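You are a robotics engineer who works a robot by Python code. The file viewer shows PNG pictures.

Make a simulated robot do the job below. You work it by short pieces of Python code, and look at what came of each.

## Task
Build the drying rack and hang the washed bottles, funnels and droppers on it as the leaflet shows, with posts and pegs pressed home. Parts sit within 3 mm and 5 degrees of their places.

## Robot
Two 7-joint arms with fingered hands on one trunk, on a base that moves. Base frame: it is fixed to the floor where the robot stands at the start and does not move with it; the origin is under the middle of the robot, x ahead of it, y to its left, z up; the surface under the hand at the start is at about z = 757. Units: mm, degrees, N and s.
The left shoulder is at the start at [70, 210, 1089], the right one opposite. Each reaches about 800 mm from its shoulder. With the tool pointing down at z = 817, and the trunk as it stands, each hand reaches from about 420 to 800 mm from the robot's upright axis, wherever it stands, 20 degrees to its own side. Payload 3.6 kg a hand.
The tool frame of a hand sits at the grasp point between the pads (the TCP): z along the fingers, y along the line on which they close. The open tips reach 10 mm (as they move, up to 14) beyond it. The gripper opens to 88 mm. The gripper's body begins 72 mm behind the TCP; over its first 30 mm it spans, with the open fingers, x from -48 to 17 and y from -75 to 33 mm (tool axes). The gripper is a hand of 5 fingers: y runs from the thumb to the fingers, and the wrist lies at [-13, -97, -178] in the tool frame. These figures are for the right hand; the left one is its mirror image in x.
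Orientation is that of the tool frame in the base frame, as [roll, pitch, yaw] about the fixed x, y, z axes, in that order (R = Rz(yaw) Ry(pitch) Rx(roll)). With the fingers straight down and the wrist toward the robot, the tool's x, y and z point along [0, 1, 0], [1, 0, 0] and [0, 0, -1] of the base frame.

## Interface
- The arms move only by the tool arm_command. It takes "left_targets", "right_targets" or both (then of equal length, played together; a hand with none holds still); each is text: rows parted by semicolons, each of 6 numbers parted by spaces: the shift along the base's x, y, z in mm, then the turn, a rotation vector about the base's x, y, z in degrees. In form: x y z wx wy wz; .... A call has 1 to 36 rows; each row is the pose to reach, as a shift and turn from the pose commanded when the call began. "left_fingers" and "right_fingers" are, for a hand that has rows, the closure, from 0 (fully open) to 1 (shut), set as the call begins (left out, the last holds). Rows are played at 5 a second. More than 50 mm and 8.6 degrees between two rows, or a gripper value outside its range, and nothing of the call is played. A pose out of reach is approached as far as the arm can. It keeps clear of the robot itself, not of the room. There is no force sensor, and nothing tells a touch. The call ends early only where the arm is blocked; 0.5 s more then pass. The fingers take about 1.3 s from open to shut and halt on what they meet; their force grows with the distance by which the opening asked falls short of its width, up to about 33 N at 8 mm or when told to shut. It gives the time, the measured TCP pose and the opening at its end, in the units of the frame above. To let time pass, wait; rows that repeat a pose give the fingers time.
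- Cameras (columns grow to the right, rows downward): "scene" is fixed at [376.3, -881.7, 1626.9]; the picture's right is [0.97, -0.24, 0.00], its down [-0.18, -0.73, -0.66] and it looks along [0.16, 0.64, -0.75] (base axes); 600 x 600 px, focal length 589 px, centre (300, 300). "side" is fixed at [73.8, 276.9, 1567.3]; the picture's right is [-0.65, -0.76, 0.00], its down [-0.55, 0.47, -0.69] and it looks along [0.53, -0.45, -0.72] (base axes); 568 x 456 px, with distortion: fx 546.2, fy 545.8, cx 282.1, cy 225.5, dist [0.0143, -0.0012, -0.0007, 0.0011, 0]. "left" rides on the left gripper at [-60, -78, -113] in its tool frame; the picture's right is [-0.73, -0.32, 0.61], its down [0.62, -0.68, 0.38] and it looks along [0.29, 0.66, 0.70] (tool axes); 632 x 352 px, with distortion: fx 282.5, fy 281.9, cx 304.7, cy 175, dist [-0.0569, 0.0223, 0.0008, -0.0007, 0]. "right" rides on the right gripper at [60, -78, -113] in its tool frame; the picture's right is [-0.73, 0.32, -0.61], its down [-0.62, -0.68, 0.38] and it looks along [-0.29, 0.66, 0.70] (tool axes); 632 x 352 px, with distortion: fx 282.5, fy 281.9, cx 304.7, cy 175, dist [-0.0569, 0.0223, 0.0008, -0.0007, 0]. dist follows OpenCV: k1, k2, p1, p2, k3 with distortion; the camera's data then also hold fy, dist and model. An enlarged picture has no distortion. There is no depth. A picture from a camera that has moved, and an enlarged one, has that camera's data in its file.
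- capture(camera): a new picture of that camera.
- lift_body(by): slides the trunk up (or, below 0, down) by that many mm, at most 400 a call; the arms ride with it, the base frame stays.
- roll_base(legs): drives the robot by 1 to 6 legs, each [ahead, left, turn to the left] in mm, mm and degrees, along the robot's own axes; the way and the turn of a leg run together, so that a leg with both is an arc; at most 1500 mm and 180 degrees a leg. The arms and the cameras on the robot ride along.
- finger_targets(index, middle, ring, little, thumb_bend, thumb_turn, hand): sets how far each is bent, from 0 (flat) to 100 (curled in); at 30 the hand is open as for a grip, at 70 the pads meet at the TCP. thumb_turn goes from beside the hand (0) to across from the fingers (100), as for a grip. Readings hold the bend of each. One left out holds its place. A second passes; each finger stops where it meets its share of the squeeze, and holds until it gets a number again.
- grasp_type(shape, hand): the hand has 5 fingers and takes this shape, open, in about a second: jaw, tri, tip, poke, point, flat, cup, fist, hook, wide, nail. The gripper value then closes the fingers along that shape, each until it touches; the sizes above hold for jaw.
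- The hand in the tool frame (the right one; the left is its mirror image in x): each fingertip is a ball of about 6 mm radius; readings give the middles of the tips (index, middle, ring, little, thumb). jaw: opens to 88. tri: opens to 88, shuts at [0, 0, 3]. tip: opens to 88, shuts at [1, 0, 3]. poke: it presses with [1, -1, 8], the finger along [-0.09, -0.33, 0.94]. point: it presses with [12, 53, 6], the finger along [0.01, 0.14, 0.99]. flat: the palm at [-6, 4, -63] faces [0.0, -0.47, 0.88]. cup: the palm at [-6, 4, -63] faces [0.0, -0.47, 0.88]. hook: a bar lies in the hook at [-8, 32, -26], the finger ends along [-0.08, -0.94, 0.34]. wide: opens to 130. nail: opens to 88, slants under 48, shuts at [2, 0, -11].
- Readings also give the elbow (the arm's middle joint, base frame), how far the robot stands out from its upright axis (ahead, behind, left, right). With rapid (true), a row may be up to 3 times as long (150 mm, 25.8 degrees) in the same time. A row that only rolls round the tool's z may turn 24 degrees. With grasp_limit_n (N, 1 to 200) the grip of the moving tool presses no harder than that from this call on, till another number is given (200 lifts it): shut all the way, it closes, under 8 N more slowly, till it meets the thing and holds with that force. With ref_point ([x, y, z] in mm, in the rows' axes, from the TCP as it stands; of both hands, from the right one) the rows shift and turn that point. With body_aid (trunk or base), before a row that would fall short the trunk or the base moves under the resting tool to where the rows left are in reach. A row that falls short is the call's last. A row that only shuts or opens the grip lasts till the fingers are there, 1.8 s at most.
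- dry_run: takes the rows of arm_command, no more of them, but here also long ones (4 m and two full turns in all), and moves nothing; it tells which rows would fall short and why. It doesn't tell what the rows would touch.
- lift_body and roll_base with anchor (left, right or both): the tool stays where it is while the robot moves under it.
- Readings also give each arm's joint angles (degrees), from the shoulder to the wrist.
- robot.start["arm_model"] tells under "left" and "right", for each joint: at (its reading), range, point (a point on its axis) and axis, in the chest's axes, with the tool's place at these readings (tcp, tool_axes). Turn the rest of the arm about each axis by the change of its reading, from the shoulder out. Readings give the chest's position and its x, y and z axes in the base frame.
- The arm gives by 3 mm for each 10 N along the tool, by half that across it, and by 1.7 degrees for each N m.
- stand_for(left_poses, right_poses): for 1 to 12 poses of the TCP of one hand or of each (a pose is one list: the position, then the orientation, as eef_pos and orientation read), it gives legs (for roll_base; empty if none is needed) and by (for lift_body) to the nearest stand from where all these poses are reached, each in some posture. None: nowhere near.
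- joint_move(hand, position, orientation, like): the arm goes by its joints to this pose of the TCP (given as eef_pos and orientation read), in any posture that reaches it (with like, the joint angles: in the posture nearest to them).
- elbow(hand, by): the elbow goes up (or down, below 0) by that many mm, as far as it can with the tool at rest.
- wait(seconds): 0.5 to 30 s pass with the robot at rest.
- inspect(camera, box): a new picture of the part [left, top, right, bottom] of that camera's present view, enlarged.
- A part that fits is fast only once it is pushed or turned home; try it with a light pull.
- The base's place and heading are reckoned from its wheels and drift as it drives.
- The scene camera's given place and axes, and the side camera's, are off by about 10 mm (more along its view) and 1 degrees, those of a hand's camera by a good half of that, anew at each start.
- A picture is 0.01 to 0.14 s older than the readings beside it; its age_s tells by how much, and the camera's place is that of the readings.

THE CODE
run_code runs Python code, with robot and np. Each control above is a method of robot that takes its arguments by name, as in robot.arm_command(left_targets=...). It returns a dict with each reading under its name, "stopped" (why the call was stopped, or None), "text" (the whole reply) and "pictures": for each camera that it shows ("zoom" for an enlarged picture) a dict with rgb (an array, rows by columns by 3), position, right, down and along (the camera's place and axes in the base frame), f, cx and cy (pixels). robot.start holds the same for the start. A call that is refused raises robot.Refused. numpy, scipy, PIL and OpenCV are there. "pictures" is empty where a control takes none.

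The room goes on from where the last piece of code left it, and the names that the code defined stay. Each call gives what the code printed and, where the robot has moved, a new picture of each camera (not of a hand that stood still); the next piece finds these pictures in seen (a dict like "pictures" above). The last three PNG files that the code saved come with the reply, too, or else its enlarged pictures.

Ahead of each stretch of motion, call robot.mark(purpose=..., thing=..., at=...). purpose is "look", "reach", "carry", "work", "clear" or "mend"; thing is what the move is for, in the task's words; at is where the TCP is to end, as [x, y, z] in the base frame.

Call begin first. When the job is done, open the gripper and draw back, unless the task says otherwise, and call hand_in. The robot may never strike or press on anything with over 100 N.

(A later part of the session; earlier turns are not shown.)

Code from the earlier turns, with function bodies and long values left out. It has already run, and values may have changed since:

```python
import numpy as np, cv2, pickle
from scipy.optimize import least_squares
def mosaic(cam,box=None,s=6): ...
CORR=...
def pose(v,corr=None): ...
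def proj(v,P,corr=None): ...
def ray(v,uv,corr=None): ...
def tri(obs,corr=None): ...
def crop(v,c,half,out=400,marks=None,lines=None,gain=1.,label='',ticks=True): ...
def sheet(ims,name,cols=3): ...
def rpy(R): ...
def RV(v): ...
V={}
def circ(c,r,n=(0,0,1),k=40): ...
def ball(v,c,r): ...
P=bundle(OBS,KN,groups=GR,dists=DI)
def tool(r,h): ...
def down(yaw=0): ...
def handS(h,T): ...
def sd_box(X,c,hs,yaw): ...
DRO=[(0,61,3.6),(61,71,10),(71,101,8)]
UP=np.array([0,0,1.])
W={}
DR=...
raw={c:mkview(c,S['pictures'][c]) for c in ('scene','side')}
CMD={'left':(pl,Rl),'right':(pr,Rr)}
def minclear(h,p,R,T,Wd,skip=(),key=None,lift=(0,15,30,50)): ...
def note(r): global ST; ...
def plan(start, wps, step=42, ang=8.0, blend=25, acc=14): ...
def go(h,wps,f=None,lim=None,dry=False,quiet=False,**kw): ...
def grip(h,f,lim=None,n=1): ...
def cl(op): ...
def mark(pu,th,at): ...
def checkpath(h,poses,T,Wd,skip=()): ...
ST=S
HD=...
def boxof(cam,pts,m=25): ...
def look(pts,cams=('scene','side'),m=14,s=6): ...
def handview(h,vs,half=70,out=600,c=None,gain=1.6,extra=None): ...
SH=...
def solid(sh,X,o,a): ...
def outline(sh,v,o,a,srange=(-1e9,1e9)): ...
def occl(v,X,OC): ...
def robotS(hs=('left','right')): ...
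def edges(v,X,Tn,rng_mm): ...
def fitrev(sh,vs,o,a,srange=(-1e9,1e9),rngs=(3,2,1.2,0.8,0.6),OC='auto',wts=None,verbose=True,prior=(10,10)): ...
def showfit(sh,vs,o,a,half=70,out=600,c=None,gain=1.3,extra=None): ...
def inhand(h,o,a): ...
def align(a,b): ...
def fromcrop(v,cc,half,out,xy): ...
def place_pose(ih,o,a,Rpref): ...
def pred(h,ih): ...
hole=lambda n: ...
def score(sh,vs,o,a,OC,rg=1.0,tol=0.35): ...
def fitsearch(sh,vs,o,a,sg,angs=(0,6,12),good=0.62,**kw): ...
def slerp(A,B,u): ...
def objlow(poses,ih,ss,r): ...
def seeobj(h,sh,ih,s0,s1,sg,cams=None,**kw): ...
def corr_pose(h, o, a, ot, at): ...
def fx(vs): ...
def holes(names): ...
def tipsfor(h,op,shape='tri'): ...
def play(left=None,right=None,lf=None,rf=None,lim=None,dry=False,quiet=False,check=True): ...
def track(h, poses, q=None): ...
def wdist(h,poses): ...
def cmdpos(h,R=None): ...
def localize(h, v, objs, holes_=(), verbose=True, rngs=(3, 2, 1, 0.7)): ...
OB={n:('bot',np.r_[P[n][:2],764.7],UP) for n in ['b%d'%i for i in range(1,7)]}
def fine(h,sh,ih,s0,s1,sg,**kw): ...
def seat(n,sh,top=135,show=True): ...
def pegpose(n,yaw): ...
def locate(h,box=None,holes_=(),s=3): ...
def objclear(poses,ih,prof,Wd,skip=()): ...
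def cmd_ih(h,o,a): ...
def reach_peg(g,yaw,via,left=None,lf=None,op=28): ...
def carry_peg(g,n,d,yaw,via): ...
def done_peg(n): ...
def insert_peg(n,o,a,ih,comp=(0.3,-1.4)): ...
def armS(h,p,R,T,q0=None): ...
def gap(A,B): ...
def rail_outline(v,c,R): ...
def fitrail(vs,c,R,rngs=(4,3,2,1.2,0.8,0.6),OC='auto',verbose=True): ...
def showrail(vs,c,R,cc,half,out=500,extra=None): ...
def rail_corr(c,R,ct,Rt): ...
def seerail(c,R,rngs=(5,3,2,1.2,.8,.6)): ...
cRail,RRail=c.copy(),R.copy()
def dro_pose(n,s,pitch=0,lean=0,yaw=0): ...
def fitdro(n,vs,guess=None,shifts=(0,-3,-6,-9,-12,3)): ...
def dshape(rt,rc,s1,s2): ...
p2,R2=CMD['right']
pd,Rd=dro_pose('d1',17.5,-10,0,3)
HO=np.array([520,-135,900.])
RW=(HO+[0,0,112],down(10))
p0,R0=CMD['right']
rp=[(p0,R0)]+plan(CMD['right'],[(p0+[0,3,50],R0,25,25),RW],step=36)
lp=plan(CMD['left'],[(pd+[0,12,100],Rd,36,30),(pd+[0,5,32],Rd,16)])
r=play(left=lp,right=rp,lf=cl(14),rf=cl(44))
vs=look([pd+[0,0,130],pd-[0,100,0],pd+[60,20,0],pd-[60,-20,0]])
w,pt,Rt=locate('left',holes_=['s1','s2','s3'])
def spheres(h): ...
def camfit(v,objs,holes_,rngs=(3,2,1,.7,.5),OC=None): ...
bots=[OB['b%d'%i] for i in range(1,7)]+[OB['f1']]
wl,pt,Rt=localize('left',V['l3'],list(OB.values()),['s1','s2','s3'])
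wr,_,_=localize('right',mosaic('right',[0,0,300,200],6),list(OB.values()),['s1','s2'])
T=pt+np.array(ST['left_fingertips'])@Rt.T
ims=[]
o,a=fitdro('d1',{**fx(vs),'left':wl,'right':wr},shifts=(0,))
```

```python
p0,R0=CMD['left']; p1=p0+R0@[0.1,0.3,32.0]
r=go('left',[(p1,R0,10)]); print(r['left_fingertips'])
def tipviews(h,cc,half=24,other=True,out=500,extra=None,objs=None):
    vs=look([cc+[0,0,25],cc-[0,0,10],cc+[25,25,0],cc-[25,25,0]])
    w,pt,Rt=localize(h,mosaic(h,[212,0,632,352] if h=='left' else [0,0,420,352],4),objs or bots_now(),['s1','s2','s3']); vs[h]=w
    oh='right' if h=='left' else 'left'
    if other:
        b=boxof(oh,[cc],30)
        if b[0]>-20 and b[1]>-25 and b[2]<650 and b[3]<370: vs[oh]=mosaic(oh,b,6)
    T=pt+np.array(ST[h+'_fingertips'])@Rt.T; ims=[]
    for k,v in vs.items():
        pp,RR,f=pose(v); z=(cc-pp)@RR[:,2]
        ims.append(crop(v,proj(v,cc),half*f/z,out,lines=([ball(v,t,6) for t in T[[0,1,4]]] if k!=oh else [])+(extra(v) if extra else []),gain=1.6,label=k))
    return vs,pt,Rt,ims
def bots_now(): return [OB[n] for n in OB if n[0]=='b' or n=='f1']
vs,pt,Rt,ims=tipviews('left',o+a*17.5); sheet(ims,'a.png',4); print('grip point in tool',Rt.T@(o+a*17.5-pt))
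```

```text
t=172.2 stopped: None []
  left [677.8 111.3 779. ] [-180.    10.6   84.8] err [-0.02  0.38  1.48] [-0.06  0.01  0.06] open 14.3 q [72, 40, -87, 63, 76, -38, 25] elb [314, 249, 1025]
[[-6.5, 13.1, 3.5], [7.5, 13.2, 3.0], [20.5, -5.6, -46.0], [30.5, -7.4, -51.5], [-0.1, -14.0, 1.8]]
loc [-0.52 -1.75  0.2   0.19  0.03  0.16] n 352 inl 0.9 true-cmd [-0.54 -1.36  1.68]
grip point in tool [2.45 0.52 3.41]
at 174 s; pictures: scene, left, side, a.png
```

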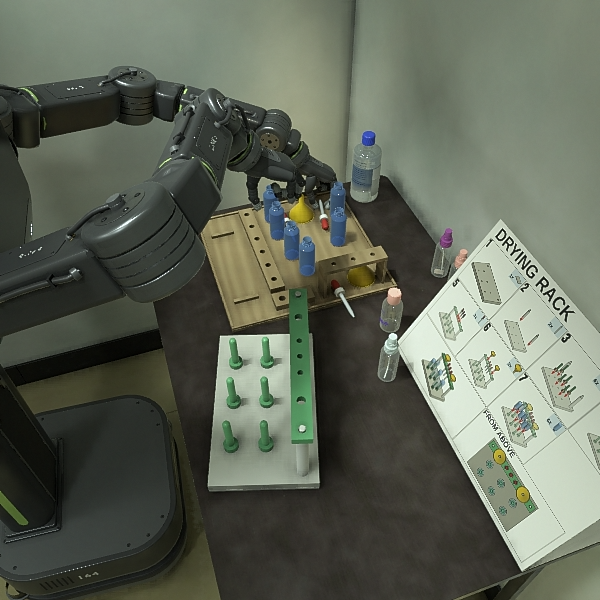

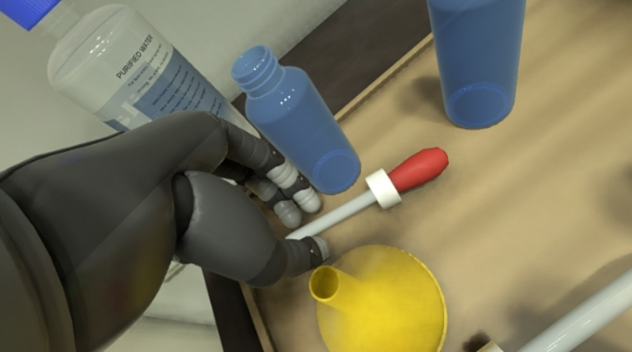

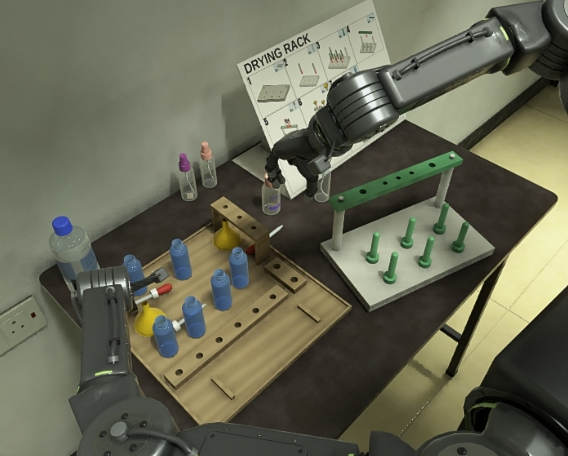

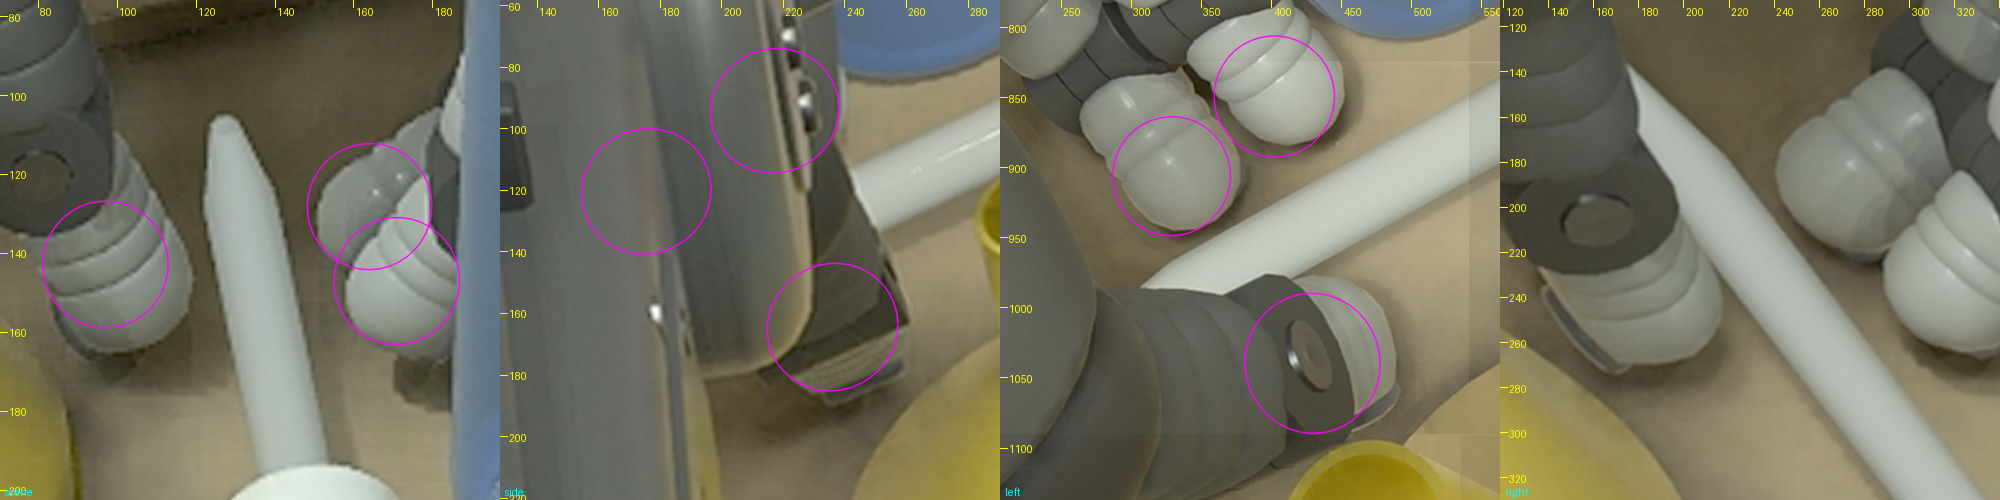

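```python
import inspect as _i
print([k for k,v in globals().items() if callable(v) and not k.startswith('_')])
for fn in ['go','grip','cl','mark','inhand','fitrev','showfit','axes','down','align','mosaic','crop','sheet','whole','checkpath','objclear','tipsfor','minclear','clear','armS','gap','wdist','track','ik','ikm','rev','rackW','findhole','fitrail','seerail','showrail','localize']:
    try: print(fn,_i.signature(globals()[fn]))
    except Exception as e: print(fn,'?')
for c in ['scene','side','left','right']:
    r=robot.capture(camera=c)
from PIL import Image
ims=[Image.fromarray(robot.capture(camera=c)['pictures'][c]['rgb']) for c in ['scene','side','left','right']]
im=Image.new('RGB',(1270,960)); im.paste(ims[0],(0,0)); im.paste(ims[1],(640,0)); im.paste(ims[2],(0,605)); im.paste(ims[3],(636,605)); im.save('all.png')
print(DR, list(W), list(OB))
```

```text
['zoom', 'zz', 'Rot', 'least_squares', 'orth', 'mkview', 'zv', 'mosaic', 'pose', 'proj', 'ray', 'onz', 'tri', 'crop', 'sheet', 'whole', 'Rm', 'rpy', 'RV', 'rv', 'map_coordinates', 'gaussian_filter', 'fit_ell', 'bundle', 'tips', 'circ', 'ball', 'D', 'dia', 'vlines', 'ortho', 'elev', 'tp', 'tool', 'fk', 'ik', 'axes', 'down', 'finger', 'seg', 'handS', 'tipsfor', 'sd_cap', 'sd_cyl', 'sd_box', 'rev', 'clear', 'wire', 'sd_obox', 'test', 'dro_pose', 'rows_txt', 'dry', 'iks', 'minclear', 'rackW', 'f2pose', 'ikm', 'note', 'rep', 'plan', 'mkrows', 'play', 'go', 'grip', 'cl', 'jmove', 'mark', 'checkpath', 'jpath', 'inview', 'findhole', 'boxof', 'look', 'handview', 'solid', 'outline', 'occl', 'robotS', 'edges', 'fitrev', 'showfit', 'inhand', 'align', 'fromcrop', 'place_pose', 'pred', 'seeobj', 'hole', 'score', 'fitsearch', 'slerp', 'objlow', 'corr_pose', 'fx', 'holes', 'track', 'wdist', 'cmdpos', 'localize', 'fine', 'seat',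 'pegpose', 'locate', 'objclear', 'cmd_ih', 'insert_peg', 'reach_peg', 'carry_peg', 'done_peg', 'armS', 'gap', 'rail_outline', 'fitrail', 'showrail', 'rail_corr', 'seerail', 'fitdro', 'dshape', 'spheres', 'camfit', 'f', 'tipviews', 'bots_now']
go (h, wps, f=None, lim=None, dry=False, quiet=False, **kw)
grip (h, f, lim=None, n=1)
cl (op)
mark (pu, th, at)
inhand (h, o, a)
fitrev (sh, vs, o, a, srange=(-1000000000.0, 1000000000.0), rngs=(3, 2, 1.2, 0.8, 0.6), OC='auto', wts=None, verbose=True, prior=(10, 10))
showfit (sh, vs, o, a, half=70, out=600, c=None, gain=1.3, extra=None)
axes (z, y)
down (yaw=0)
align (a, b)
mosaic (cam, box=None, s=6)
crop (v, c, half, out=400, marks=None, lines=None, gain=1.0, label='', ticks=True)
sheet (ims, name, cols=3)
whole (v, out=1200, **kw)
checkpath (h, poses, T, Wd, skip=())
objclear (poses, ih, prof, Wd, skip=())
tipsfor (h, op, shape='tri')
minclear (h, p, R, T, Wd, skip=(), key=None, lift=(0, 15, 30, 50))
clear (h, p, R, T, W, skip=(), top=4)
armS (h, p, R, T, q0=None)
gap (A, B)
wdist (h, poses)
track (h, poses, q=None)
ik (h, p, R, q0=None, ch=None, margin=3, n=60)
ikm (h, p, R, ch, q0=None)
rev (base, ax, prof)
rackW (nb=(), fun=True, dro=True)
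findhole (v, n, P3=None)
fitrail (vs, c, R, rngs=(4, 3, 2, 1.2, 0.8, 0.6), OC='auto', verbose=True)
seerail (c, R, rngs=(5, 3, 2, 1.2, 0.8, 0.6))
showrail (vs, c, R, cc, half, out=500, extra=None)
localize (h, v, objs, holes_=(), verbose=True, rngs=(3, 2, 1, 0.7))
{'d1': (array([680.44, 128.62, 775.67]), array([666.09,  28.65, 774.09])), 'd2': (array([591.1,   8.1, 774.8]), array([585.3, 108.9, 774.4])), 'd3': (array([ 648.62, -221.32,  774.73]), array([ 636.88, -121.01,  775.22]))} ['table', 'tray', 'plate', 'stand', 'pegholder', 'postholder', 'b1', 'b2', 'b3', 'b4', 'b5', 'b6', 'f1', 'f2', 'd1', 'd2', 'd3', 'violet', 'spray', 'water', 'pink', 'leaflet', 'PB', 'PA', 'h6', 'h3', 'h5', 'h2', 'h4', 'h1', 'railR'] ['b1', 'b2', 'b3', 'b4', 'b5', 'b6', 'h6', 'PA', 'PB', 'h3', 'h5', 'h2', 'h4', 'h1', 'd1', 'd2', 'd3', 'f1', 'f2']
at 174 s; pictures: all.png
```

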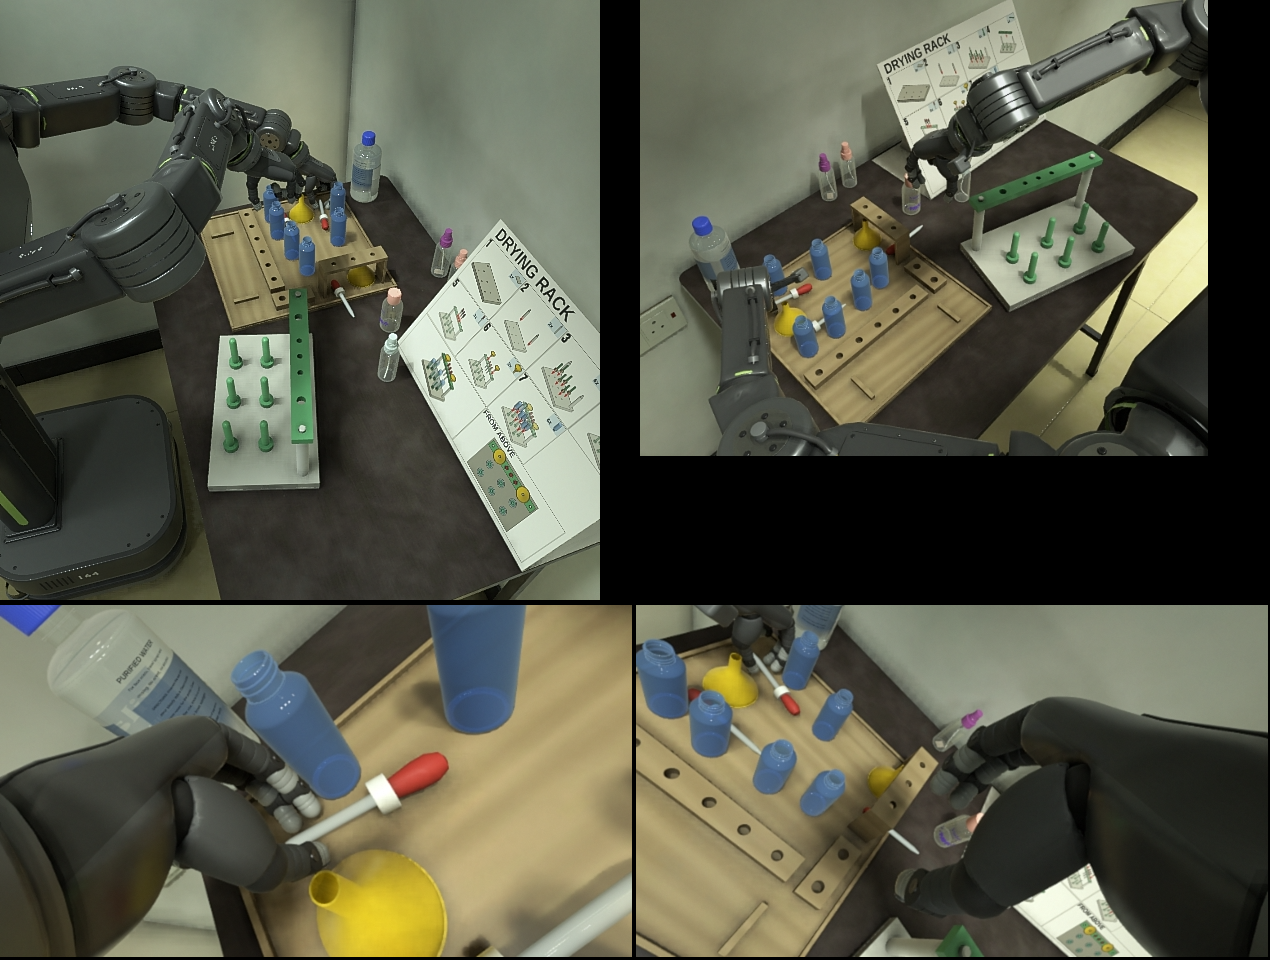

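```python
mark('reach','dropper',CMD['left'][0])
r=grip('left',1.0,lim=5)
print(ST['left_opening'],ST['left_fingertips'],ST['left_bend'],ST['time'])
o,a=OB['d1'][1:]
vs=look([o,o+101*a],('scene','side','left'),m=20)
o2,a2=fitsearch('dro',vs,o,a,20,wts={'left':0.15})
print(o2,o2+101*a2)
ims=showfit('dro',vs,o2,a2)
print(type(ims))
```

```text
t=175.7 stopped: None []
  left [677.8 111.1 779. ] [-180.    10.6   84.8] err [-0.02  0.18  1.48] [-0.06  0.01  0.06] open 3.7 q [72, 40, -87, 63, 76, -38, 25] elb [314, 249, 1025]
3.7 [[-7.2, 6.4, 2.8], [6.6, 8.4, 2.0], [21.7, -5.8, -50.5], [29.7, -6.7, -55.6], [-0.5, -7.8, 1.6]] [69.0, 69.0, 99.0, 99.0, 68.0, 100.0] 175.7
fit o [680.23 131.38 773.59] a [-0.0773, -0.9969, -0.0165] tilt 89.06 sd [0.1  0.06 0.2  0.09 0.16] {'scene': (120, 0.84), 'side': (37, 0.62), 'left': (99, 0.56)}
 score 0.80
[680.23 131.38 773.59] [672.42  30.69 771.93]
<class 'list'>
at 176 s; pictures: scene, left, side, 1069_zoom.png, 1070_zoom.png, 1071_zoom.png
```

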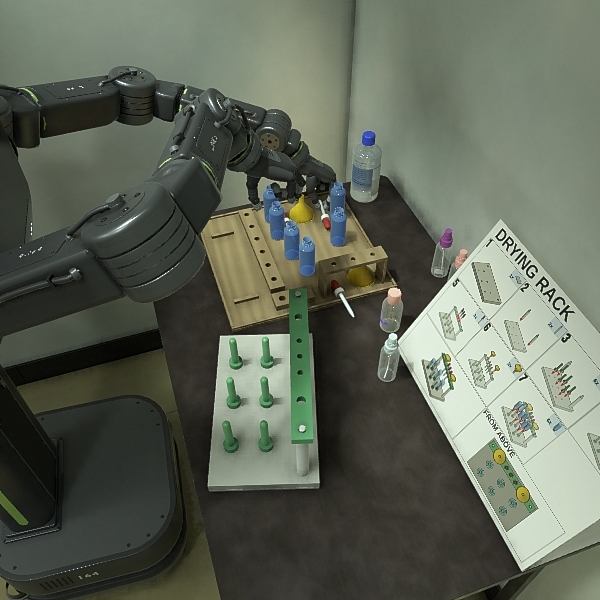

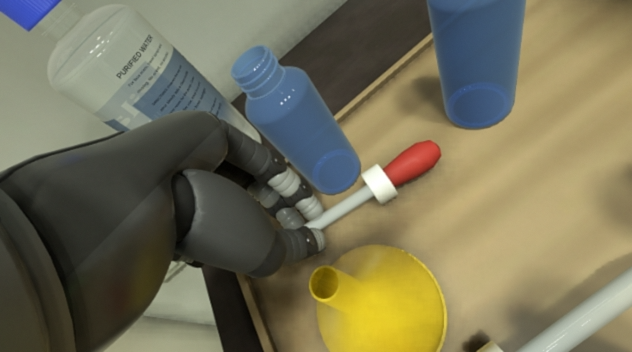

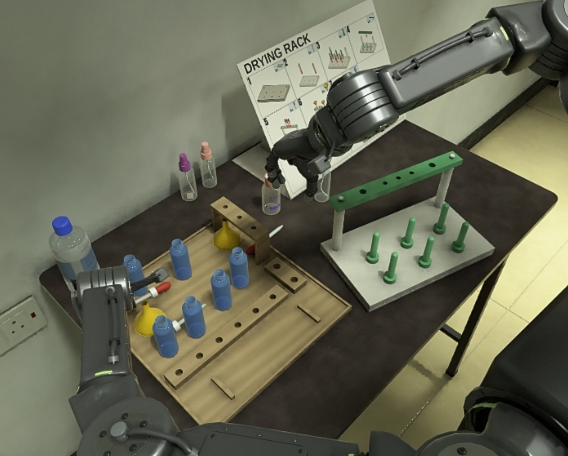

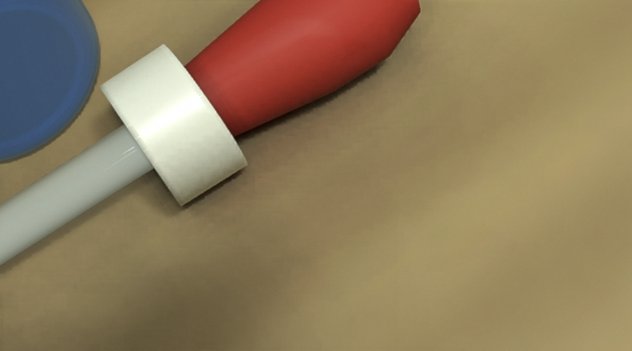

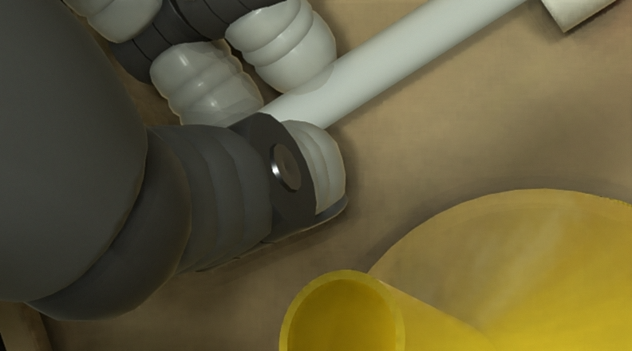

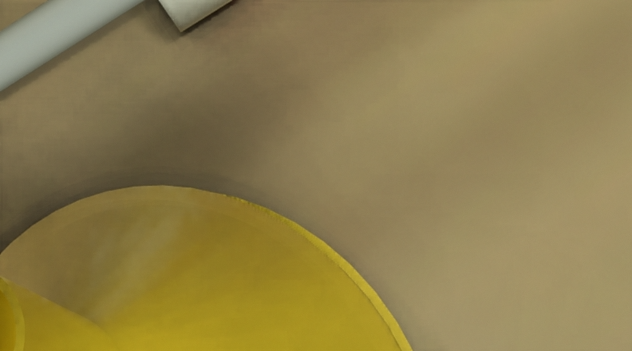

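```python
ihL=inhand('left',o2,a2); print(ihL)
OB.pop('d1',None); W.pop('d1',None)
def lpose(ih,sg,at,az,up=1):
    # left pose: object axis vertical (sign up), point sg of axis at 'at', tool z azimuth az
    ax=ih[1]/np.linalg.norm(ih[1]); z=np.array([0,0,1.])-ax*ax[2]; z/=np.linalg.norm(z); A=np.array([ax,z,np.cross(ax,z)]).T
    Z=np.array([np.cos(np.radians(az)),np.sin(np.radians(az)),0]); U=UP*up; B=np.array([U,Z,np.cross(U,Z)]).T
    R=B@A.T; return np.array(at,float)-R@(ih[0]+ih[1]*sg),R
pc,Rc=CMD['left']
for az in(-75,-60,-45):
    pH,RH=lpose(ihL,20,HO,az)
    wps=[(pc+[-2,0,18],Rc,10),(pc+[-6,0,100],Rc,35),(np.array([590,-20,915]),slerp(Rc,RH,0.55)),(pH,RH)]
    L=plan(CMD['left'],wps); print(az,len(L),rpy(RH),pH)
    T=np.array(ST['left_fingertips'])
    print(checkpath('left',L[2:],T,W)); print(objclear(L,ihL,DRO,W))
    print(wdist('left',L)); tr=track('left',L); print(tr if not isinstance(tr,list) else tr[-1])
    play(left=L,dry=True)
```

```text
(array([21.06,  0.58,  1.56]), array([-0.98,  0.01,  0.2 ]))
-75 18 [  3.82  78.43 -71.1 ] [ 517.68 -129.68  900.31]
((6.2, 'b5', 'index'), 0)
(4.1, 'tray', 0)
[540. 536. 531. 524. 517. 503. 487. 471. 456. 440. 426. 413. 404. 398. 396. 398. 401. 402.]
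[[ 72.83  39.83 -86.73  63.32  76.6  -39.26  25.11   0.04]
 [ 73.76  40.61 -86.66  64.8   76.37 -40.35  25.9    0.11]
 [ 75.39  41.65 -86.44  66.8   76.33 -42.24  26.82   0.01]
 [ 78.29  43.15 -85.9   69.68  76.7  -45.67  27.9    0.02]
 [ 81.04  44.37 -85.35  72.61  76.92 -48.93  29.49   0.01]
 [ 79.48  47.25 -83.16  77.52  79.35 -45.98  33.67   0.01]
 [ 77.07  49.88 -81.4   82.85  80.56 -41.52  39.15   0.02]
 [ 74.37  52.11 -79.92  87.86  80.84 -36.27  45.08   0.04]
 [ 71.44  53.89 -78.7   92.57  79.65 -30.34  51.91   0.07]
 [ 68.14  55.12 -77.53  96.94  75.83 -24.05  60.6    0.14]
 [ 63.35  55.52 -74.85 100.96  66.89 -18.44  73.02   0.03]
 [ 53.71  54.09 -67.03 104.27  52.74 -15.13  87.24   0.02]
 [ 40.81  49.85 -55.7  106.66  39.87 -13.75  96.9    0.09]
 [ 29.15  43.21 -45.77 108.18  31.04 -12.38 101.1    0.17]
 [ 19.99  35.28 -38.93 108.65  25.11  -9.81 102.14   0.13]
 [ 13.73  28.02 -35.19 108.18  21.59  -6.32 101.67   0.06]
 [ 10.49  23.55 -33.72 107.44  20.05  -3.54 101.     0.01]
 [  9.32  21.85 -33.27 107.09  19.57  -2.37 100.68   0.2 ]]
18 rows; ['every row is in reach']
-60 19 [  3.82  78.43 -56.1 ] [ 516.38 -130.46  900.31]
((6.2, 'b5', 'index'), 0)
(3.7, 'tray', 0)
[540. 537. 532. 525. 518. 503. 484. 466. 447. 429. 412. 397. 386. 378. 374. 375. 380. 385. 387.]
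[[ 72.8   39.81 -86.73  63.27  76.6  -39.23  25.08   0.04]
 [ 73.71  40.56 -86.67  64.71  76.38 -40.28  25.86   0.1 ]
 [ 75.18  41.53 -86.47  66.57  76.32 -42.01  26.72   0.  ]
 [ 77.89  42.97 -85.98  69.33  76.62 -45.19  27.78   0.01]
 [ 80.77  44.18 -85.42  72.07  76.96 -48.62  29.06   0.01]
 [ 79.92  47.09 -83.88  77.48  77.17 -46.11  34.79   0.01]
 [ 77.71  50.04 -82.57  83.75  75.57 -41.38  43.03   0.04]
 [ 75.15  52.52 -81.36  89.58  72.12 -36.23  52.45   0.07]
 [ 71.96  54.43 -79.81  94.98  65.83 -31.17  63.82   0.11]
 [ 67.21  55.57 -76.7   99.95  55.7  -27.14  77.61   0.15]
 [ 59.75  55.5  -70.56 104.46  42.49 -25.18  92.41   0.15]
 [ 49.77  53.62 -61.86 108.39  28.74 -25.06 105.41   0.05]
 [ 38.36  49.33 -52.55 111.34  15.51 -25.34 115.23   0.1 ]
 [ 27.61  42.78 -44.3  113.26   4.04 -25.09 121.46   0.14]
 [ 18.23  34.32 -37.66 114.1   -5.94 -23.45 124.98   0.14]
 [ 10.06  24.35 -32.41 113.8  -14.9  -19.76 126.8    0.11]
 [  3.76  14.81 -28.57 112.61 -21.79 -14.72 127.41   0.05]
 [  0.07   8.42 -26.3  111.44 -25.54 -10.64 127.27   0.01]
 [ -1.34   5.83 -25.41 110.89 -26.83  -8.84 127.04   0.  ]]
19 rows; ['every row is in reach']
-45 19 [  3.82  78.43 -41.1 ] [ 515.33 -131.55  900.31]
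((6.3, 'b5', 'index'), 0)
(4.1, 'tray', 0)
[540. 536. 531. 524. 517. 496. 474. 452. 431. 411. 393. 378. 368. 362. 362. 368. 378. 386. 389.]
[[ 72.83  39.83 -86.73  63.32  76.59 -39.27  25.11   0.04]
 [ 73.77  40.61 -86.66  64.81  76.37 -40.35  25.9    0.11]
 [ 75.4   41.66 -86.44  66.82  76.33 -42.26  26.83   0.01]
 [ 78.32  43.16 -85.89  69.71  76.71 -45.7   27.91   0.02]
 [ 81.03  44.41 -85.34  72.65  76.89 -48.86  29.57   0.01]
 [ 79.62  48.03 -84.09  79.76  74.61 -44.73  38.79   0.04]
 [ 77.32  51.13 -83.1   86.92  69.42 -39.73  50.49   0.07]
 [ 74.23  53.55 -81.56  93.46  61.09 -35.27  64.2    0.11]
 [ 69.46  55.09 -78.33  99.4   49.23 -32.39  79.83   0.13]
 [ 62.37  55.42 -72.69 104.73  35.2  -31.76  95.64   0.08]
 [ 53.65  54.2  -65.53 109.37  21.16 -33.03 109.59   0.04]
 [ 44.41  51.22 -58.38 113.17   7.87 -35.3  120.96   0.07]
 [ 34.88  46.26 -52.15 115.71  -5.44 -37.37 130.04   0.09]
 [ 26.1   39.62 -47.18 116.96 -18.3  -38.56 137.1    0.09]
 [ 18.2   31.61 -43.33 116.9  -31.25 -38.27 143.3    0.08]
 [ 10.97  22.5  -40.22 115.49 -45.19 -36.21 150.17   0.1 ]
 [  5.1   13.83 -37.84 113.17 -59.33 -33.19 158.41   0.13]
 [  1.92   8.55 -36.8  111.21 -69.72 -31.51 165.79   0.06]
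 [  1.     6.83 -36.77 110.33 -74.06 -31.36 169.39   0.01]]
19 rows; ['every row is in reach']
at 176 s; pictures: scene, side
```

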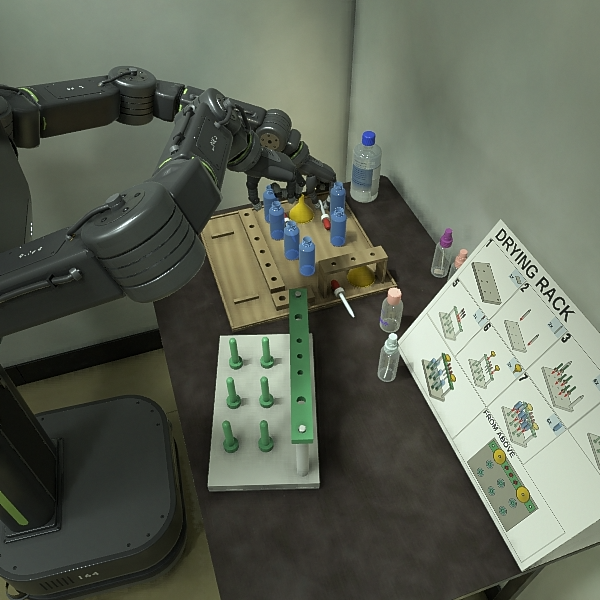

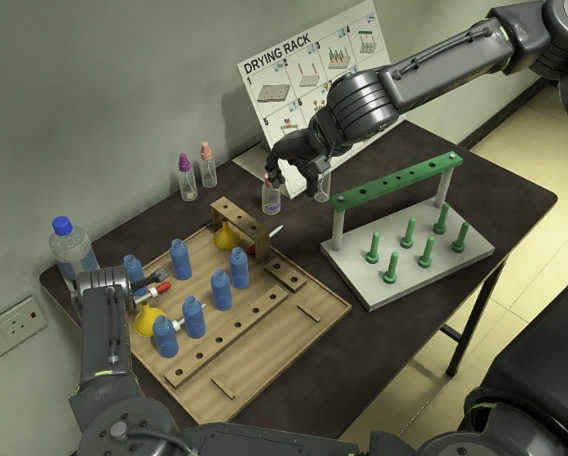

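```python
def report(h,L,T,ih=None,prof=None,Wd=None,skip=(),other=None):
    Wd=Wd or W; oh='right' if h=='left' else 'left'
    B=armS(oh,*(other[:2] if other else CMD[oh]),np.array(ST[oh+'_fingertips']) if not other or len(other)<3 else other[2])
    for i,(p,R) in enumerate(L):
        s='%2d %s hand %s'%(i,p.round(0),checkpath(h,[(p,R)],T,Wd,skip)[0])
        if ih is not None: s+=' obj %s'%(objclear([(p,R)],ih,prof,Wd,skip)[:2],)
        s+=' arms %s'%(np.round(gap(armS(h,p,R,T),B),0),)
        print(s)
pH,RH=lpose(ihL,20,HO,-65)
wps=[(pc+[-2,0,18],Rc,10),(pc+[-6,0,110],Rc,35),(np.array([585,-25,925]),slerp(Rc,RH,0.55)),(pH,RH)]
L=plan(CMD['left'],wps)
T=np.array(ST['left_fingertips'])
report('left',L,T,ihL,DRO)
for p,R in L[-8:]: print(p+R@(ihL[0]+101*ihL[1]))
```

```text
Traceback (most recent call last):
  File "code78", line 13, in <module>
    report('left',L,T,ihL,DRO)
    ~~~~~~^^^^^^^^^^^^^^^^^^^^
  File "code78", line 7, in report
    s+=' arms %s'%(np.round(gap(armS(h,p,R,T),B),0),)
                            ~~~^^^^^^^^^^^^^^^^^
  File "code57", line 8, in gap
    def gap(A,B): return round(float((np.linalg.norm(A[:,None,:3]-B[None,:,:3],axis=2)-A[:,None,3]-B[None,:,3]).min()),1)
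                                                     ~^^^^^^^^^^^
TypeError: tuple indices must be integers or slices, not tuple
at 176 s; pictures: none, as the robot has not moved
```

```python
x=armS('left',*CMD['left'],T); print(type(x),[np.shape(y) for y in x])
def report(h,L,T,ih=None,prof=None,Wd=None,skip=(),other=None):
    Wd=Wd or W; oh='right' if h=='left' else 'left'
    B=armS(oh,*(other[:2] if other else CMD[oh]),np.array(ST[oh+'_fingertips']) if not other or len(other)<3 else other[2])[0]
    q=None
    for i,(p,R) in enumerate(L):
        s='%2d %s hand %s'%(i,p.round(0),checkpath(h,[(p,R)],T,Wd,skip)[0])
        if ih is not None: s+=' obj %s'%(objclear([(p,R)],ih,prof,Wd,skip)[:2],)
        A,q=armS(h,p,R,T,q); s+=' arms %s'%(gap(A,B),)
        print(s)
report('left',L,T,ihL,DRO)
for p,R in L[-8:]: print(p+R@(ihL[0]+101*ihL[1]))
```

```text
<class 'tuple'> [(142, 4), (3,)]
 0 [677. 111. 785.] hand (5.5, 'b5', 'index') obj (3.8, 'tray') arms 202.6
Traceback (most recent call last):
  File "code79", line 11, in <module>
    report('left',L,T,ihL,DRO)
    ~~~~~~^^^^^^^^^^^^^^^^^^^^
  File "code79", line 9, in report
    A,q=armS(h,p,R,T,q); s+=' arms %s'%(gap(A,B),)
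        ~~~~^^^^^^^^^^^
  File "code57", line 6, in armS
    Sx,_=handS(h,T); q,e=ik(h,p,R,ST[h+'_joint angles'] if q0 is None else q0,np.array(ST['chest position'])); el=fk(h,q,np.array(ST['chest position']),allp=True)[2][3]
                         ~~^^^^^^^^^^^^^^^^^^^^^^^^^^^^^^^^^^^^^^^^^^^^^^^^^^^^^^^^^^^^^^^^^^^^^^^^^^^^^^^^^^
ValueError: operands could not be broadcast together with shapes (3,) (7,) (7,)
at 176 s; pictures: none, as the robot has not moved
```

```python
def report(h,L,T,ih=None,prof=None,Wd=None,skip=(),other=None,every=1):
    Wd=Wd or W; oh='right' if h=='left' else 'left'
    B=armS(oh,*(other[:2] if other else CMD[oh]),np.array(ST[oh+'_fingertips']) if not other or len(other)<3 else other[2])[0]
    Q=track(h,L)
    for i,(p,R) in enumerate(L):
        if i%every and i!=len(L)-1: continue
        s='%2d %s hand %s'%(i,p.round(0),checkpath(h,[(p,R)],T,Wd,skip)[0])
        if ih is not None: s+=' obj %s'%(objclear([(p,R)],ih,prof,Wd,skip)[:2],)
        A,el=armS(h,p,R,T,Q[i][:7]); s+=' arms %s elb %s'%(gap(A,B),el.round(0))
        print(s)
report('left',L,T,ihL,DRO)
for p,R in L[-8:]: print(p+R@(ihL[0]+101*ihL[1]))
```

```text
0 [677. 111. 785.] hand (5.5, 'b5', 'index') obj (3.8, 'tray') arms 202.6 elb [ 314.  253. 1026.]
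 1 [676. 111. 795.] hand (5.7, 'b5', 'index') obj (6.8, 'b5') arms 198.5 elb [ 313.  257. 1031.]
 2 [675. 111. 811.] hand (6.2, 'b5', 'index') obj (7.6, 'b5') arms 192.9 elb [ 312.  261. 1038.]
 3 [674. 111. 840.] hand (12.4, 'b5', 'indextip') obj (8.8, 'b5') arms 184.5 elb [ 310.  267. 1051.]
 4 [672. 110. 873.] hand (26.1, 'b5', 'indextip') obj (20.9, 'b5') arms 178.0 elb [ 309.  272. 1065.]
 5 [665.  99. 891.] hand (39.3, 'b5', 'indextip') obj (34.9, 'b6') arms 172.2 elb [ 301.  282. 1068.]
 6 [652.  79. 896.] hand (45.9, 'b5', 'middletip') obj (48.2, 'b6') arms 164.3 elb [ 289.  294. 1062.]
 7 [639.  59. 902.] hand (57.4, 'b5', 'middle') obj (58.0, 'b6') arms 157.6 elb [ 278.  304. 1056.]
 8 [626.  39. 907.] hand (64.3, 'b2', 'thumbtip') obj (64.7, 'b2') arms 152.1 elb [ 267.  311. 1049.]
 9 [613.  18. 913.] hand (61.8, 'b3', 'thumbtip') obj (59.3, 'b2') arms 147.7 elb [ 258.  317. 1039.]
10 [600.  -2. 919.] hand (58.3, 'b3', 'thumbtip') obj (51.8, 'b3') arms 136.8 elb [ 249.  319. 1023.]
11 [587. -22. 923.] hand (57.2, 'b2', 'little') obj (48.2, 'b3') arms 122.0 elb [240. 316. 997.]
12 [574. -42. 921.] hand (48.3, 'b3', 'little') obj (45.9, 'b3') arms 106.2 elb [227. 305. 959.]
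13 [562. -61. 917.] hand (34.5, 'b3', 'little') obj (47.5, 'b4') arms 94.8 elb [209. 284. 915.]
14 [549. -80. 912.] hand (29.6, 'b3', 'little') obj (48.7, 'b4') arms 87.5 elb [186. 252. 872.]
15 [537. -99. 908.] hand (33.8, 'b3', 'little') obj (59.2, 'b4') arms 85.0 elb [158. 210. 834.]
16 [ 526. -116.  904.] hand (45.7, 'b3', 'palm') obj (73.6, 'b4') arms 87.1 elb [131. 167. 810.]
17 [ 519. -126.  901.] hand (40.3, 'tray', 'wrist') obj (84.0, 'b4') arms 90.3 elb [113. 138. 800.]
18 [ 517. -130.  900.] hand (35.7, 'table', 'wrist') obj (88.3, 'b4') arms 91.9 elb [107. 126. 797.]
[593.3  -80.28 979.35]
[581.1  -91.77 984.27]
[ 568.59 -102.15  985.84]
[ 555.64 -111.83  986.22]
[ 542.26 -120.98  985.3 ]
[ 530.46 -128.55  983.44]
[ 522.97 -133.19  981.77]
[ 520. -135.  981.]
at 176 s; pictures: none, as the robot has not moved
```

```python
mark('carry','dropper',pH)
r=play(left=L)
vs,o2,a2=seeobj('left','dro',ihL,0,101,20,cams=('scene','side','left'),wts={'left':0.1})
print(o2,a2,o2+101*a2,ST['left_opening'],ST['left_fingertips'])
sheet(showfit('dro',vs,o2,a2,out=500),'fit.png')
```

```text
t=181.0 stopped: None []
  left [ 515.8 -131.8  901.8] [  4.3  78.4 -60.6] err [-0.99 -1.64  1.49] [ 0.02 -0.1   0.03] open 4.5 q [2, 11, -27, 111, -13, -8, 120] elb [108, 124, 795]
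fit o [ 512.84 -132.5   888.07] a [0.2103, -0.1949, 0.958] tilt 16.66 sd [0.09 0.11 0.1  0.1  0.12] {'scene': (84, 0.82), 'side': (85, 0.78), 'left': (64, 0.61)}
 score 0.50
 moved in hand [-1.97  0.24  5.73] 16.72
[ 512.84 -132.5   888.07] [ 0.21 -0.19  0.96] [ 534.07 -152.18  984.83] 4.5 [[-7.0, 4.6, 2.4], [7.1, 7.3, 3.1], [21.2, -5.1, -52.9], [30.8, -6.4, -56.0], [-0.5, -7.0, 1.9]]
at 181 s; pictures: scene, left, side, fit.png
```

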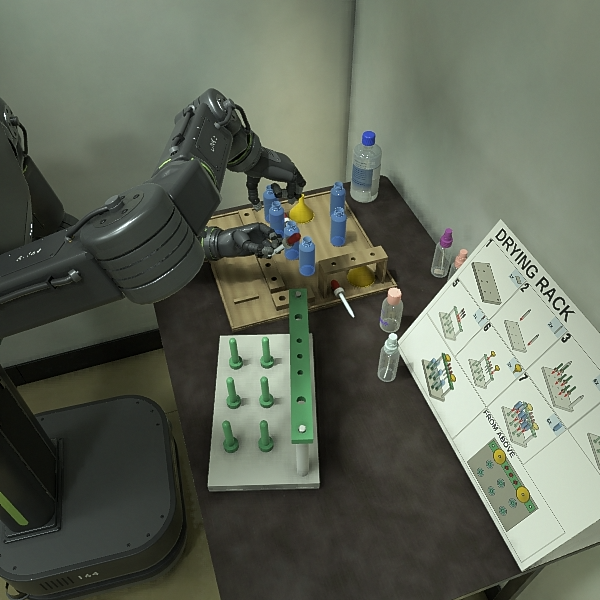

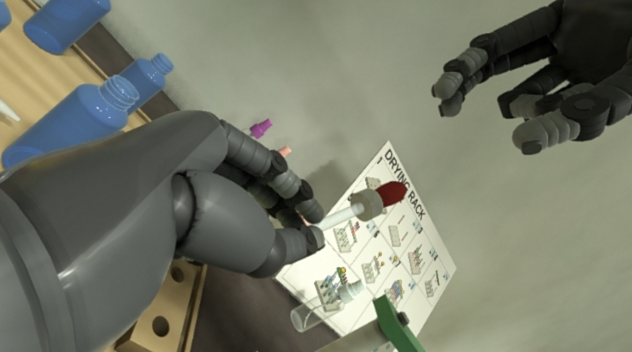

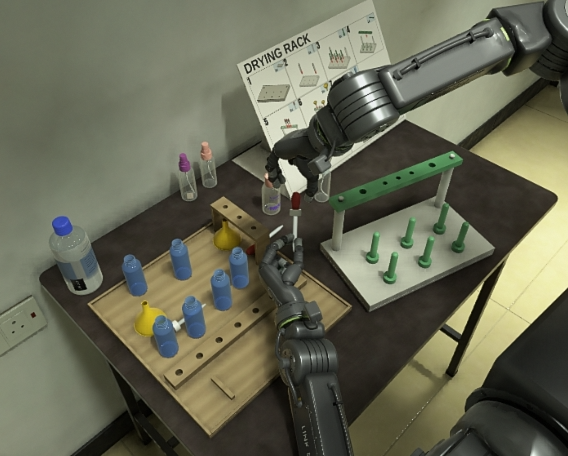

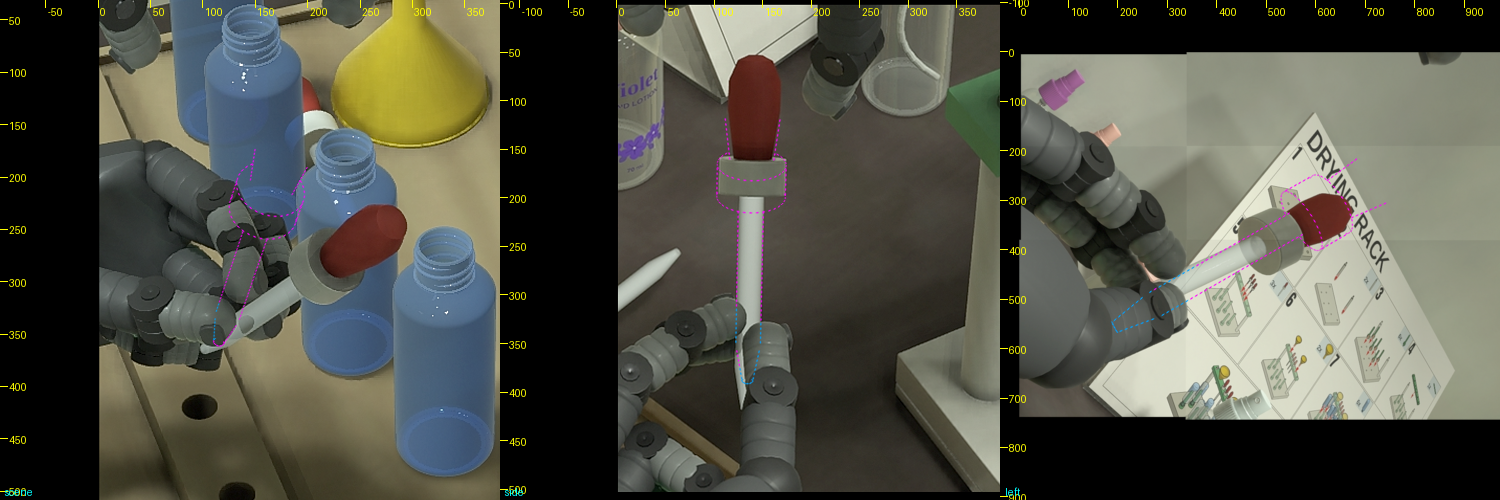

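```python
def fitswivel(h,sh,ih,sg,s0,s1,angs=range(-10,61,10),cams=None,axis=(0,1,0),vs=None):
    p,R=tool(ST,h); g=p+R@(ih[0]+ih[1]*sg); cand=[R@RV(np.array(axis)*t)@ih[1] for t in angs]
    vs=vs or look([g+a*(s-sg) for a in (cand[0],cand[len(cand)//2],cand[-1]) for s in(s0,s1)],cams or('scene','side',h),m=16); OC=robotS(); best=None
    for a in cand:
        oo,aa=fitrev(sh,vs,g-a*sg,a,rngs=(6,4,2.5,1.5,0.8),OC=OC,verbose=False,wts={'left':.1,'right':.1}); s=score(sh,vs,oo,aa,OC)
        if best is None or s>best[0]: best=(s,oo,aa)
    o,a=fitsearch(sh,vs,best[1],best[2],sg,angs=(0,),wts={'left':.1,'right':.1}); return vs,o,a
vs,o2,a2=fitswivel('left','dro',ihL,20,0,101)
print(o2,a2,o2+101*a2,inhand('left',o2,a2))
sheet(showfit('dro',vs,o2,a2,out=500),'fit.png')
```

```text
fit o [ 512.32 -131.64  887.17] a [0.3321, -0.3173, 0.8883] tilt 27.34 sd [0.11 0.1  0.07 0.11 0.1 ] {'scene': (68, 0.78), 'side': (110, 0.95), 'left': (63, 0.68)}
 score 0.58
[ 512.32 -131.64  887.17] [ 0.33 -0.32  0.89] [ 545.86 -163.69  976.88] (array([13.96, -3.3 , -4.52]), array([-0.78,  0.18,  0.6 ]))
at 181 s; pictures: fit.png
```

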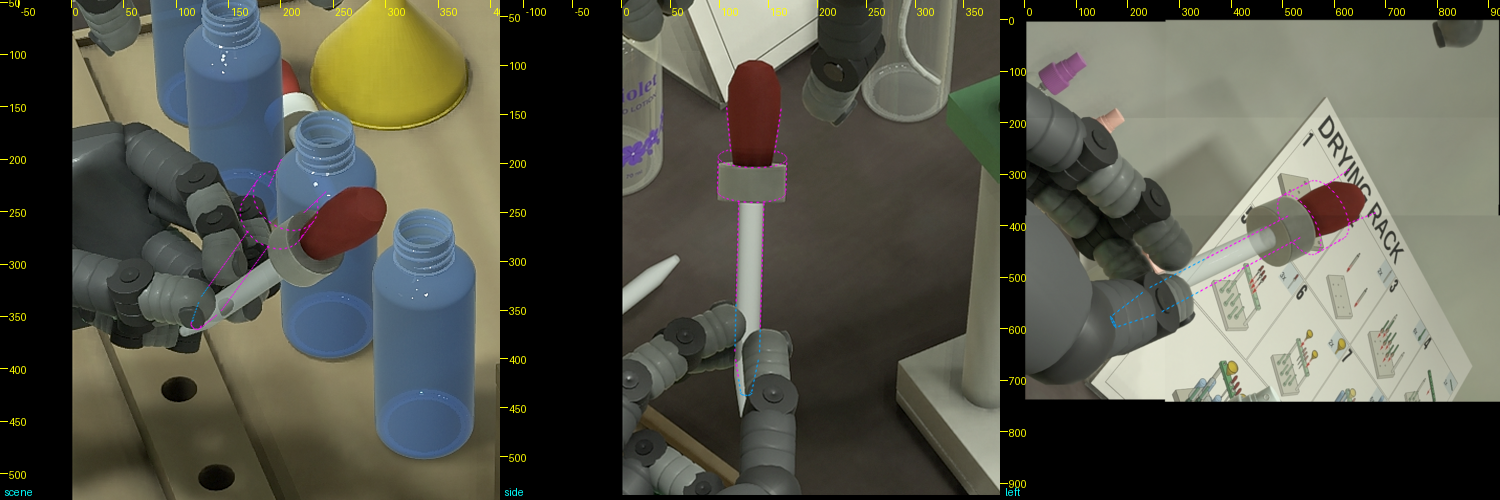

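```python
import cv2
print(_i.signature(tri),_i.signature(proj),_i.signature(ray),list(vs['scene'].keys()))
def redc(v,near_):
    im=v['rgb'].astype(float); m=((im[...,0]>1.9*im[...,1])&(im[...,0]>1.9*im[...,2])&(im[...,0]>45)).astype(np.uint8)
    n,lab,st,cen=cv2.connectedComponentsWithStats(m); c=[(np.linalg.norm(cen[i]-near_),i) for i in range(1,n) if st[i,4]>0.25*st[1:,4].max()]
    return cen[min(c)[1]]
g=o2+a2*86
pts={k:redc(vs[k],proj(vs[k],g)) for k in('scene','side')}
print(pts)
try: print(tri([(vs[k],pts[k]) for k in pts]))
except Exception as e:
    print('err',e); print(tri([vs[k] for k in pts],[pts[k] for k in pts]))
```

```text
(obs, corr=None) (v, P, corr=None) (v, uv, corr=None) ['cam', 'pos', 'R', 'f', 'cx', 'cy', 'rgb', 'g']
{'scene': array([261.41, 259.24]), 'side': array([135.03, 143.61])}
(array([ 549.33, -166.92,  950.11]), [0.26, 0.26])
at 181 s; pictures: none, as the robot has not moved
```

```python
def fitdro_hand(h,ih,sg,vs=None,rad=62):
    p,R=tool(ST,h); g=p+R@(ih[0]+ih[1]*sg); a0=R@ih[1]
    if vs is None:
        c=g+a0*(86-sg)*0.8
        vs=look([g-a0*sg]+[c+d*25 for d in np.r_[np.eye(3),-np.eye(3)]]+[g+a0*(101-sg)],('scene','side',h),m=14)
    pts={k:redc(vs[k],proj(vs[k],g+a0*(86-sg))) for k in('scene','side')}
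    c,res=tri([(vs[k],pts[k]) for k in pts]); a=(c-g)/np.linalg.norm(c-g); print('bulb',c,res,'dist from grip',np.linalg.norm(c-g))
    o,a=fitsearch('dro',vs,c-a*86,a,80,angs=(0,4),good=0.7,wts={'left':.1,'right':.1}); return vs,o,a
vs,o2,a2=fitdro_hand('left',inhand('left',o2,a2),14,vs)
print(o2,a2,o2+101*a2,inhand('left',o2,a2))
sheet(showfit('dro',vs,o2,a2,out=500),'fit.png')
```

```text
bulb [ 549.33 -166.92  950.11] [0.26, 0.26] dist from grip 67.45151066498948
fit o [ 509.93 -129.45  883.78] a [0.4627, -0.4365, 0.7716] tilt 39.50 sd [0.1  0.07 0.05 0.11 0.08] {'scene': (134, 0.96), 'side': (127, 0.85), 'left': (50, 0.6)}
 score 0.80
[ 509.93 -129.45  883.78] [ 0.46 -0.44  0.77] [ 556.67 -173.53  961.71] (array([16.66, -4.58, -8.13]), array([-0.63,  0.24,  0.73]))
at 181 s; pictures: fit.png
```

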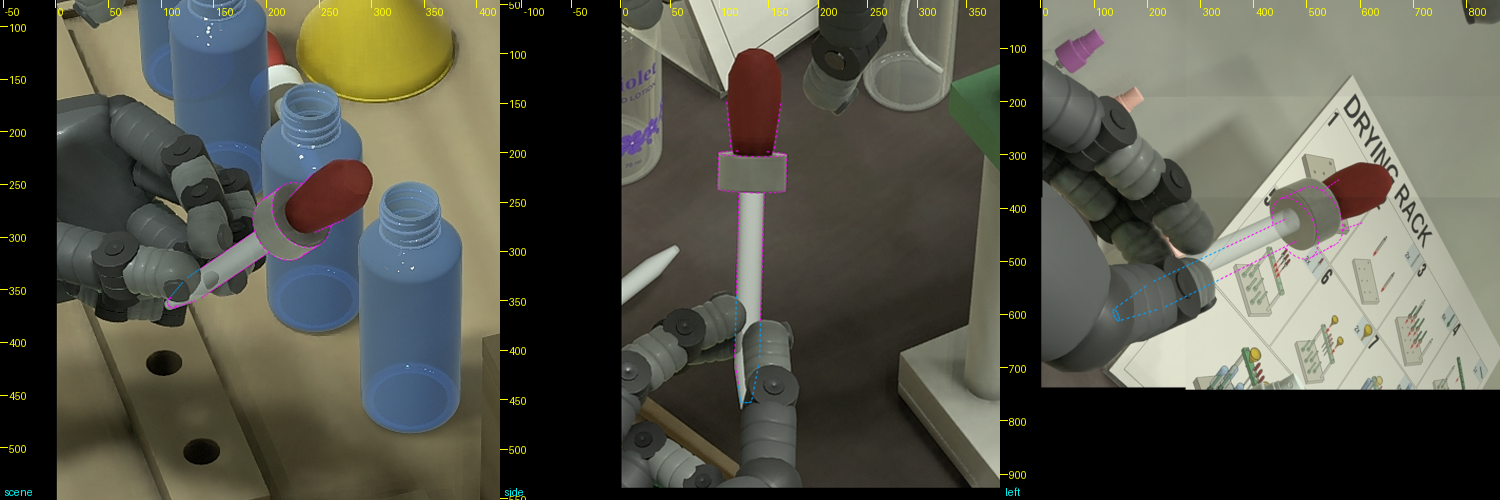

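```python
am=robot.start['arm_model']['right']; print(am.keys() if isinstance(am,dict) else type(am))
try: print([j['range'] for j in am['joints']])
except Exception as e: print(am)
oD,aD=o2,a2
TL=np.array(ST['left_fingertips']); TR=np.array(ST['right_fingertips'])
BL=armS('left',*tool(ST,'left'),TL)[0]
for yaw in(-45,-25,-10,10,30,50,70):
    R=align(-UP,-aD)@down(yaw); pg=oD+aD*82-R@[0,0,3]
    L=plan(CMD['right'],[(pg+aD*42,R),(pg,R,20)])
    Q=track('right',L); ok=play(right=L,dry=True)
    print(yaw,len(L),Q[-1].round(1),ok,gap(armS('right',pg,R,TR,Q[-1][:7])[0],BL))
```

```text
dict_keys(['at', 'range', 'point', 'axis', 'slides', 'tcp', 'tool_axes'])
{'at': [18.97, 119.84, -6.39, 129.66, 97.88, -52.4, 40.17], 'range': [[-66.0, 170.0], [-23.0, 147.0], [-147.0, 147.0], [2.0, 144.0], [-164.0, 164.0], [-81.0, 81.0], [-172.0, 172.0]], 'point': [[67.6, -141.5, 0.4], [67.6, -209.4, 0.5], [52.6, -289.2, 43.8], [45.9, -477.0, 151.7], [139.6, -449.8, 155.4], [308.2, -348.7, 131.5], [341.4, -348.7, 87.7]], 'axis': [[0.0, -1.0, 0.0008], [-0.945, -0.0003, -0.3271], [-0.1628, -0.867, 0.4709], [-0.1768, 0.4952, 0.8506], [0.8512, 0.5109, -0.1205], [0.5138, -0.764, 0.3903], [0.6044, -0.0006, -0.7967]], 'slides': [False, False, False, False, False, False, False], 'tcp': [405.6, -336.2, -46.0], 'tool_axes': [[0.0002, 1.0, -0.0006], [1.0, -0.0002, 0.0032], [0.0032, -0.0006, -1.0]]}
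13 rows; ['every row is in reach']
-45 13 [ 114.    13.1 -122.7   70.   124.8  -76.3   89.7    0.1] True 48.2
11 rows; ['every row is in reach']
-25 11 [ 104.3   24.2 -104.4   78.9  107.5  -73.3   80.6    0.1] True 49.4
10 rows; ['every row is in reach']
-10 10 [ 102.2   28.9 -102.1   82.9  106.9  -65.4   67.9    0.2] True 50.6
10 rows; ['every row is in reach']
10 10 [ 97.5  33.6 -98.   84.7 110.4 -57.1  46.3   0.1] True 52.2
10 rows; ['every row is in reach']
30 10 [ 91.1  35.8 -92.1  82.3 119.1 -53.8  19.6   0.2] True 50.5
12 rows; ['every row is in reach']
50 12 [ 84.1  34.7 -84.6  75.9 129.5 -57.7  -8.6   0.1] True 49.1
14 rows; ['every row is in reach']
70 14 [ 79.1  30.2 -78.2  65.5 138.  -68.1 -34.3   0.1] True 48.1
at 181 s; pictures: scene, side
```

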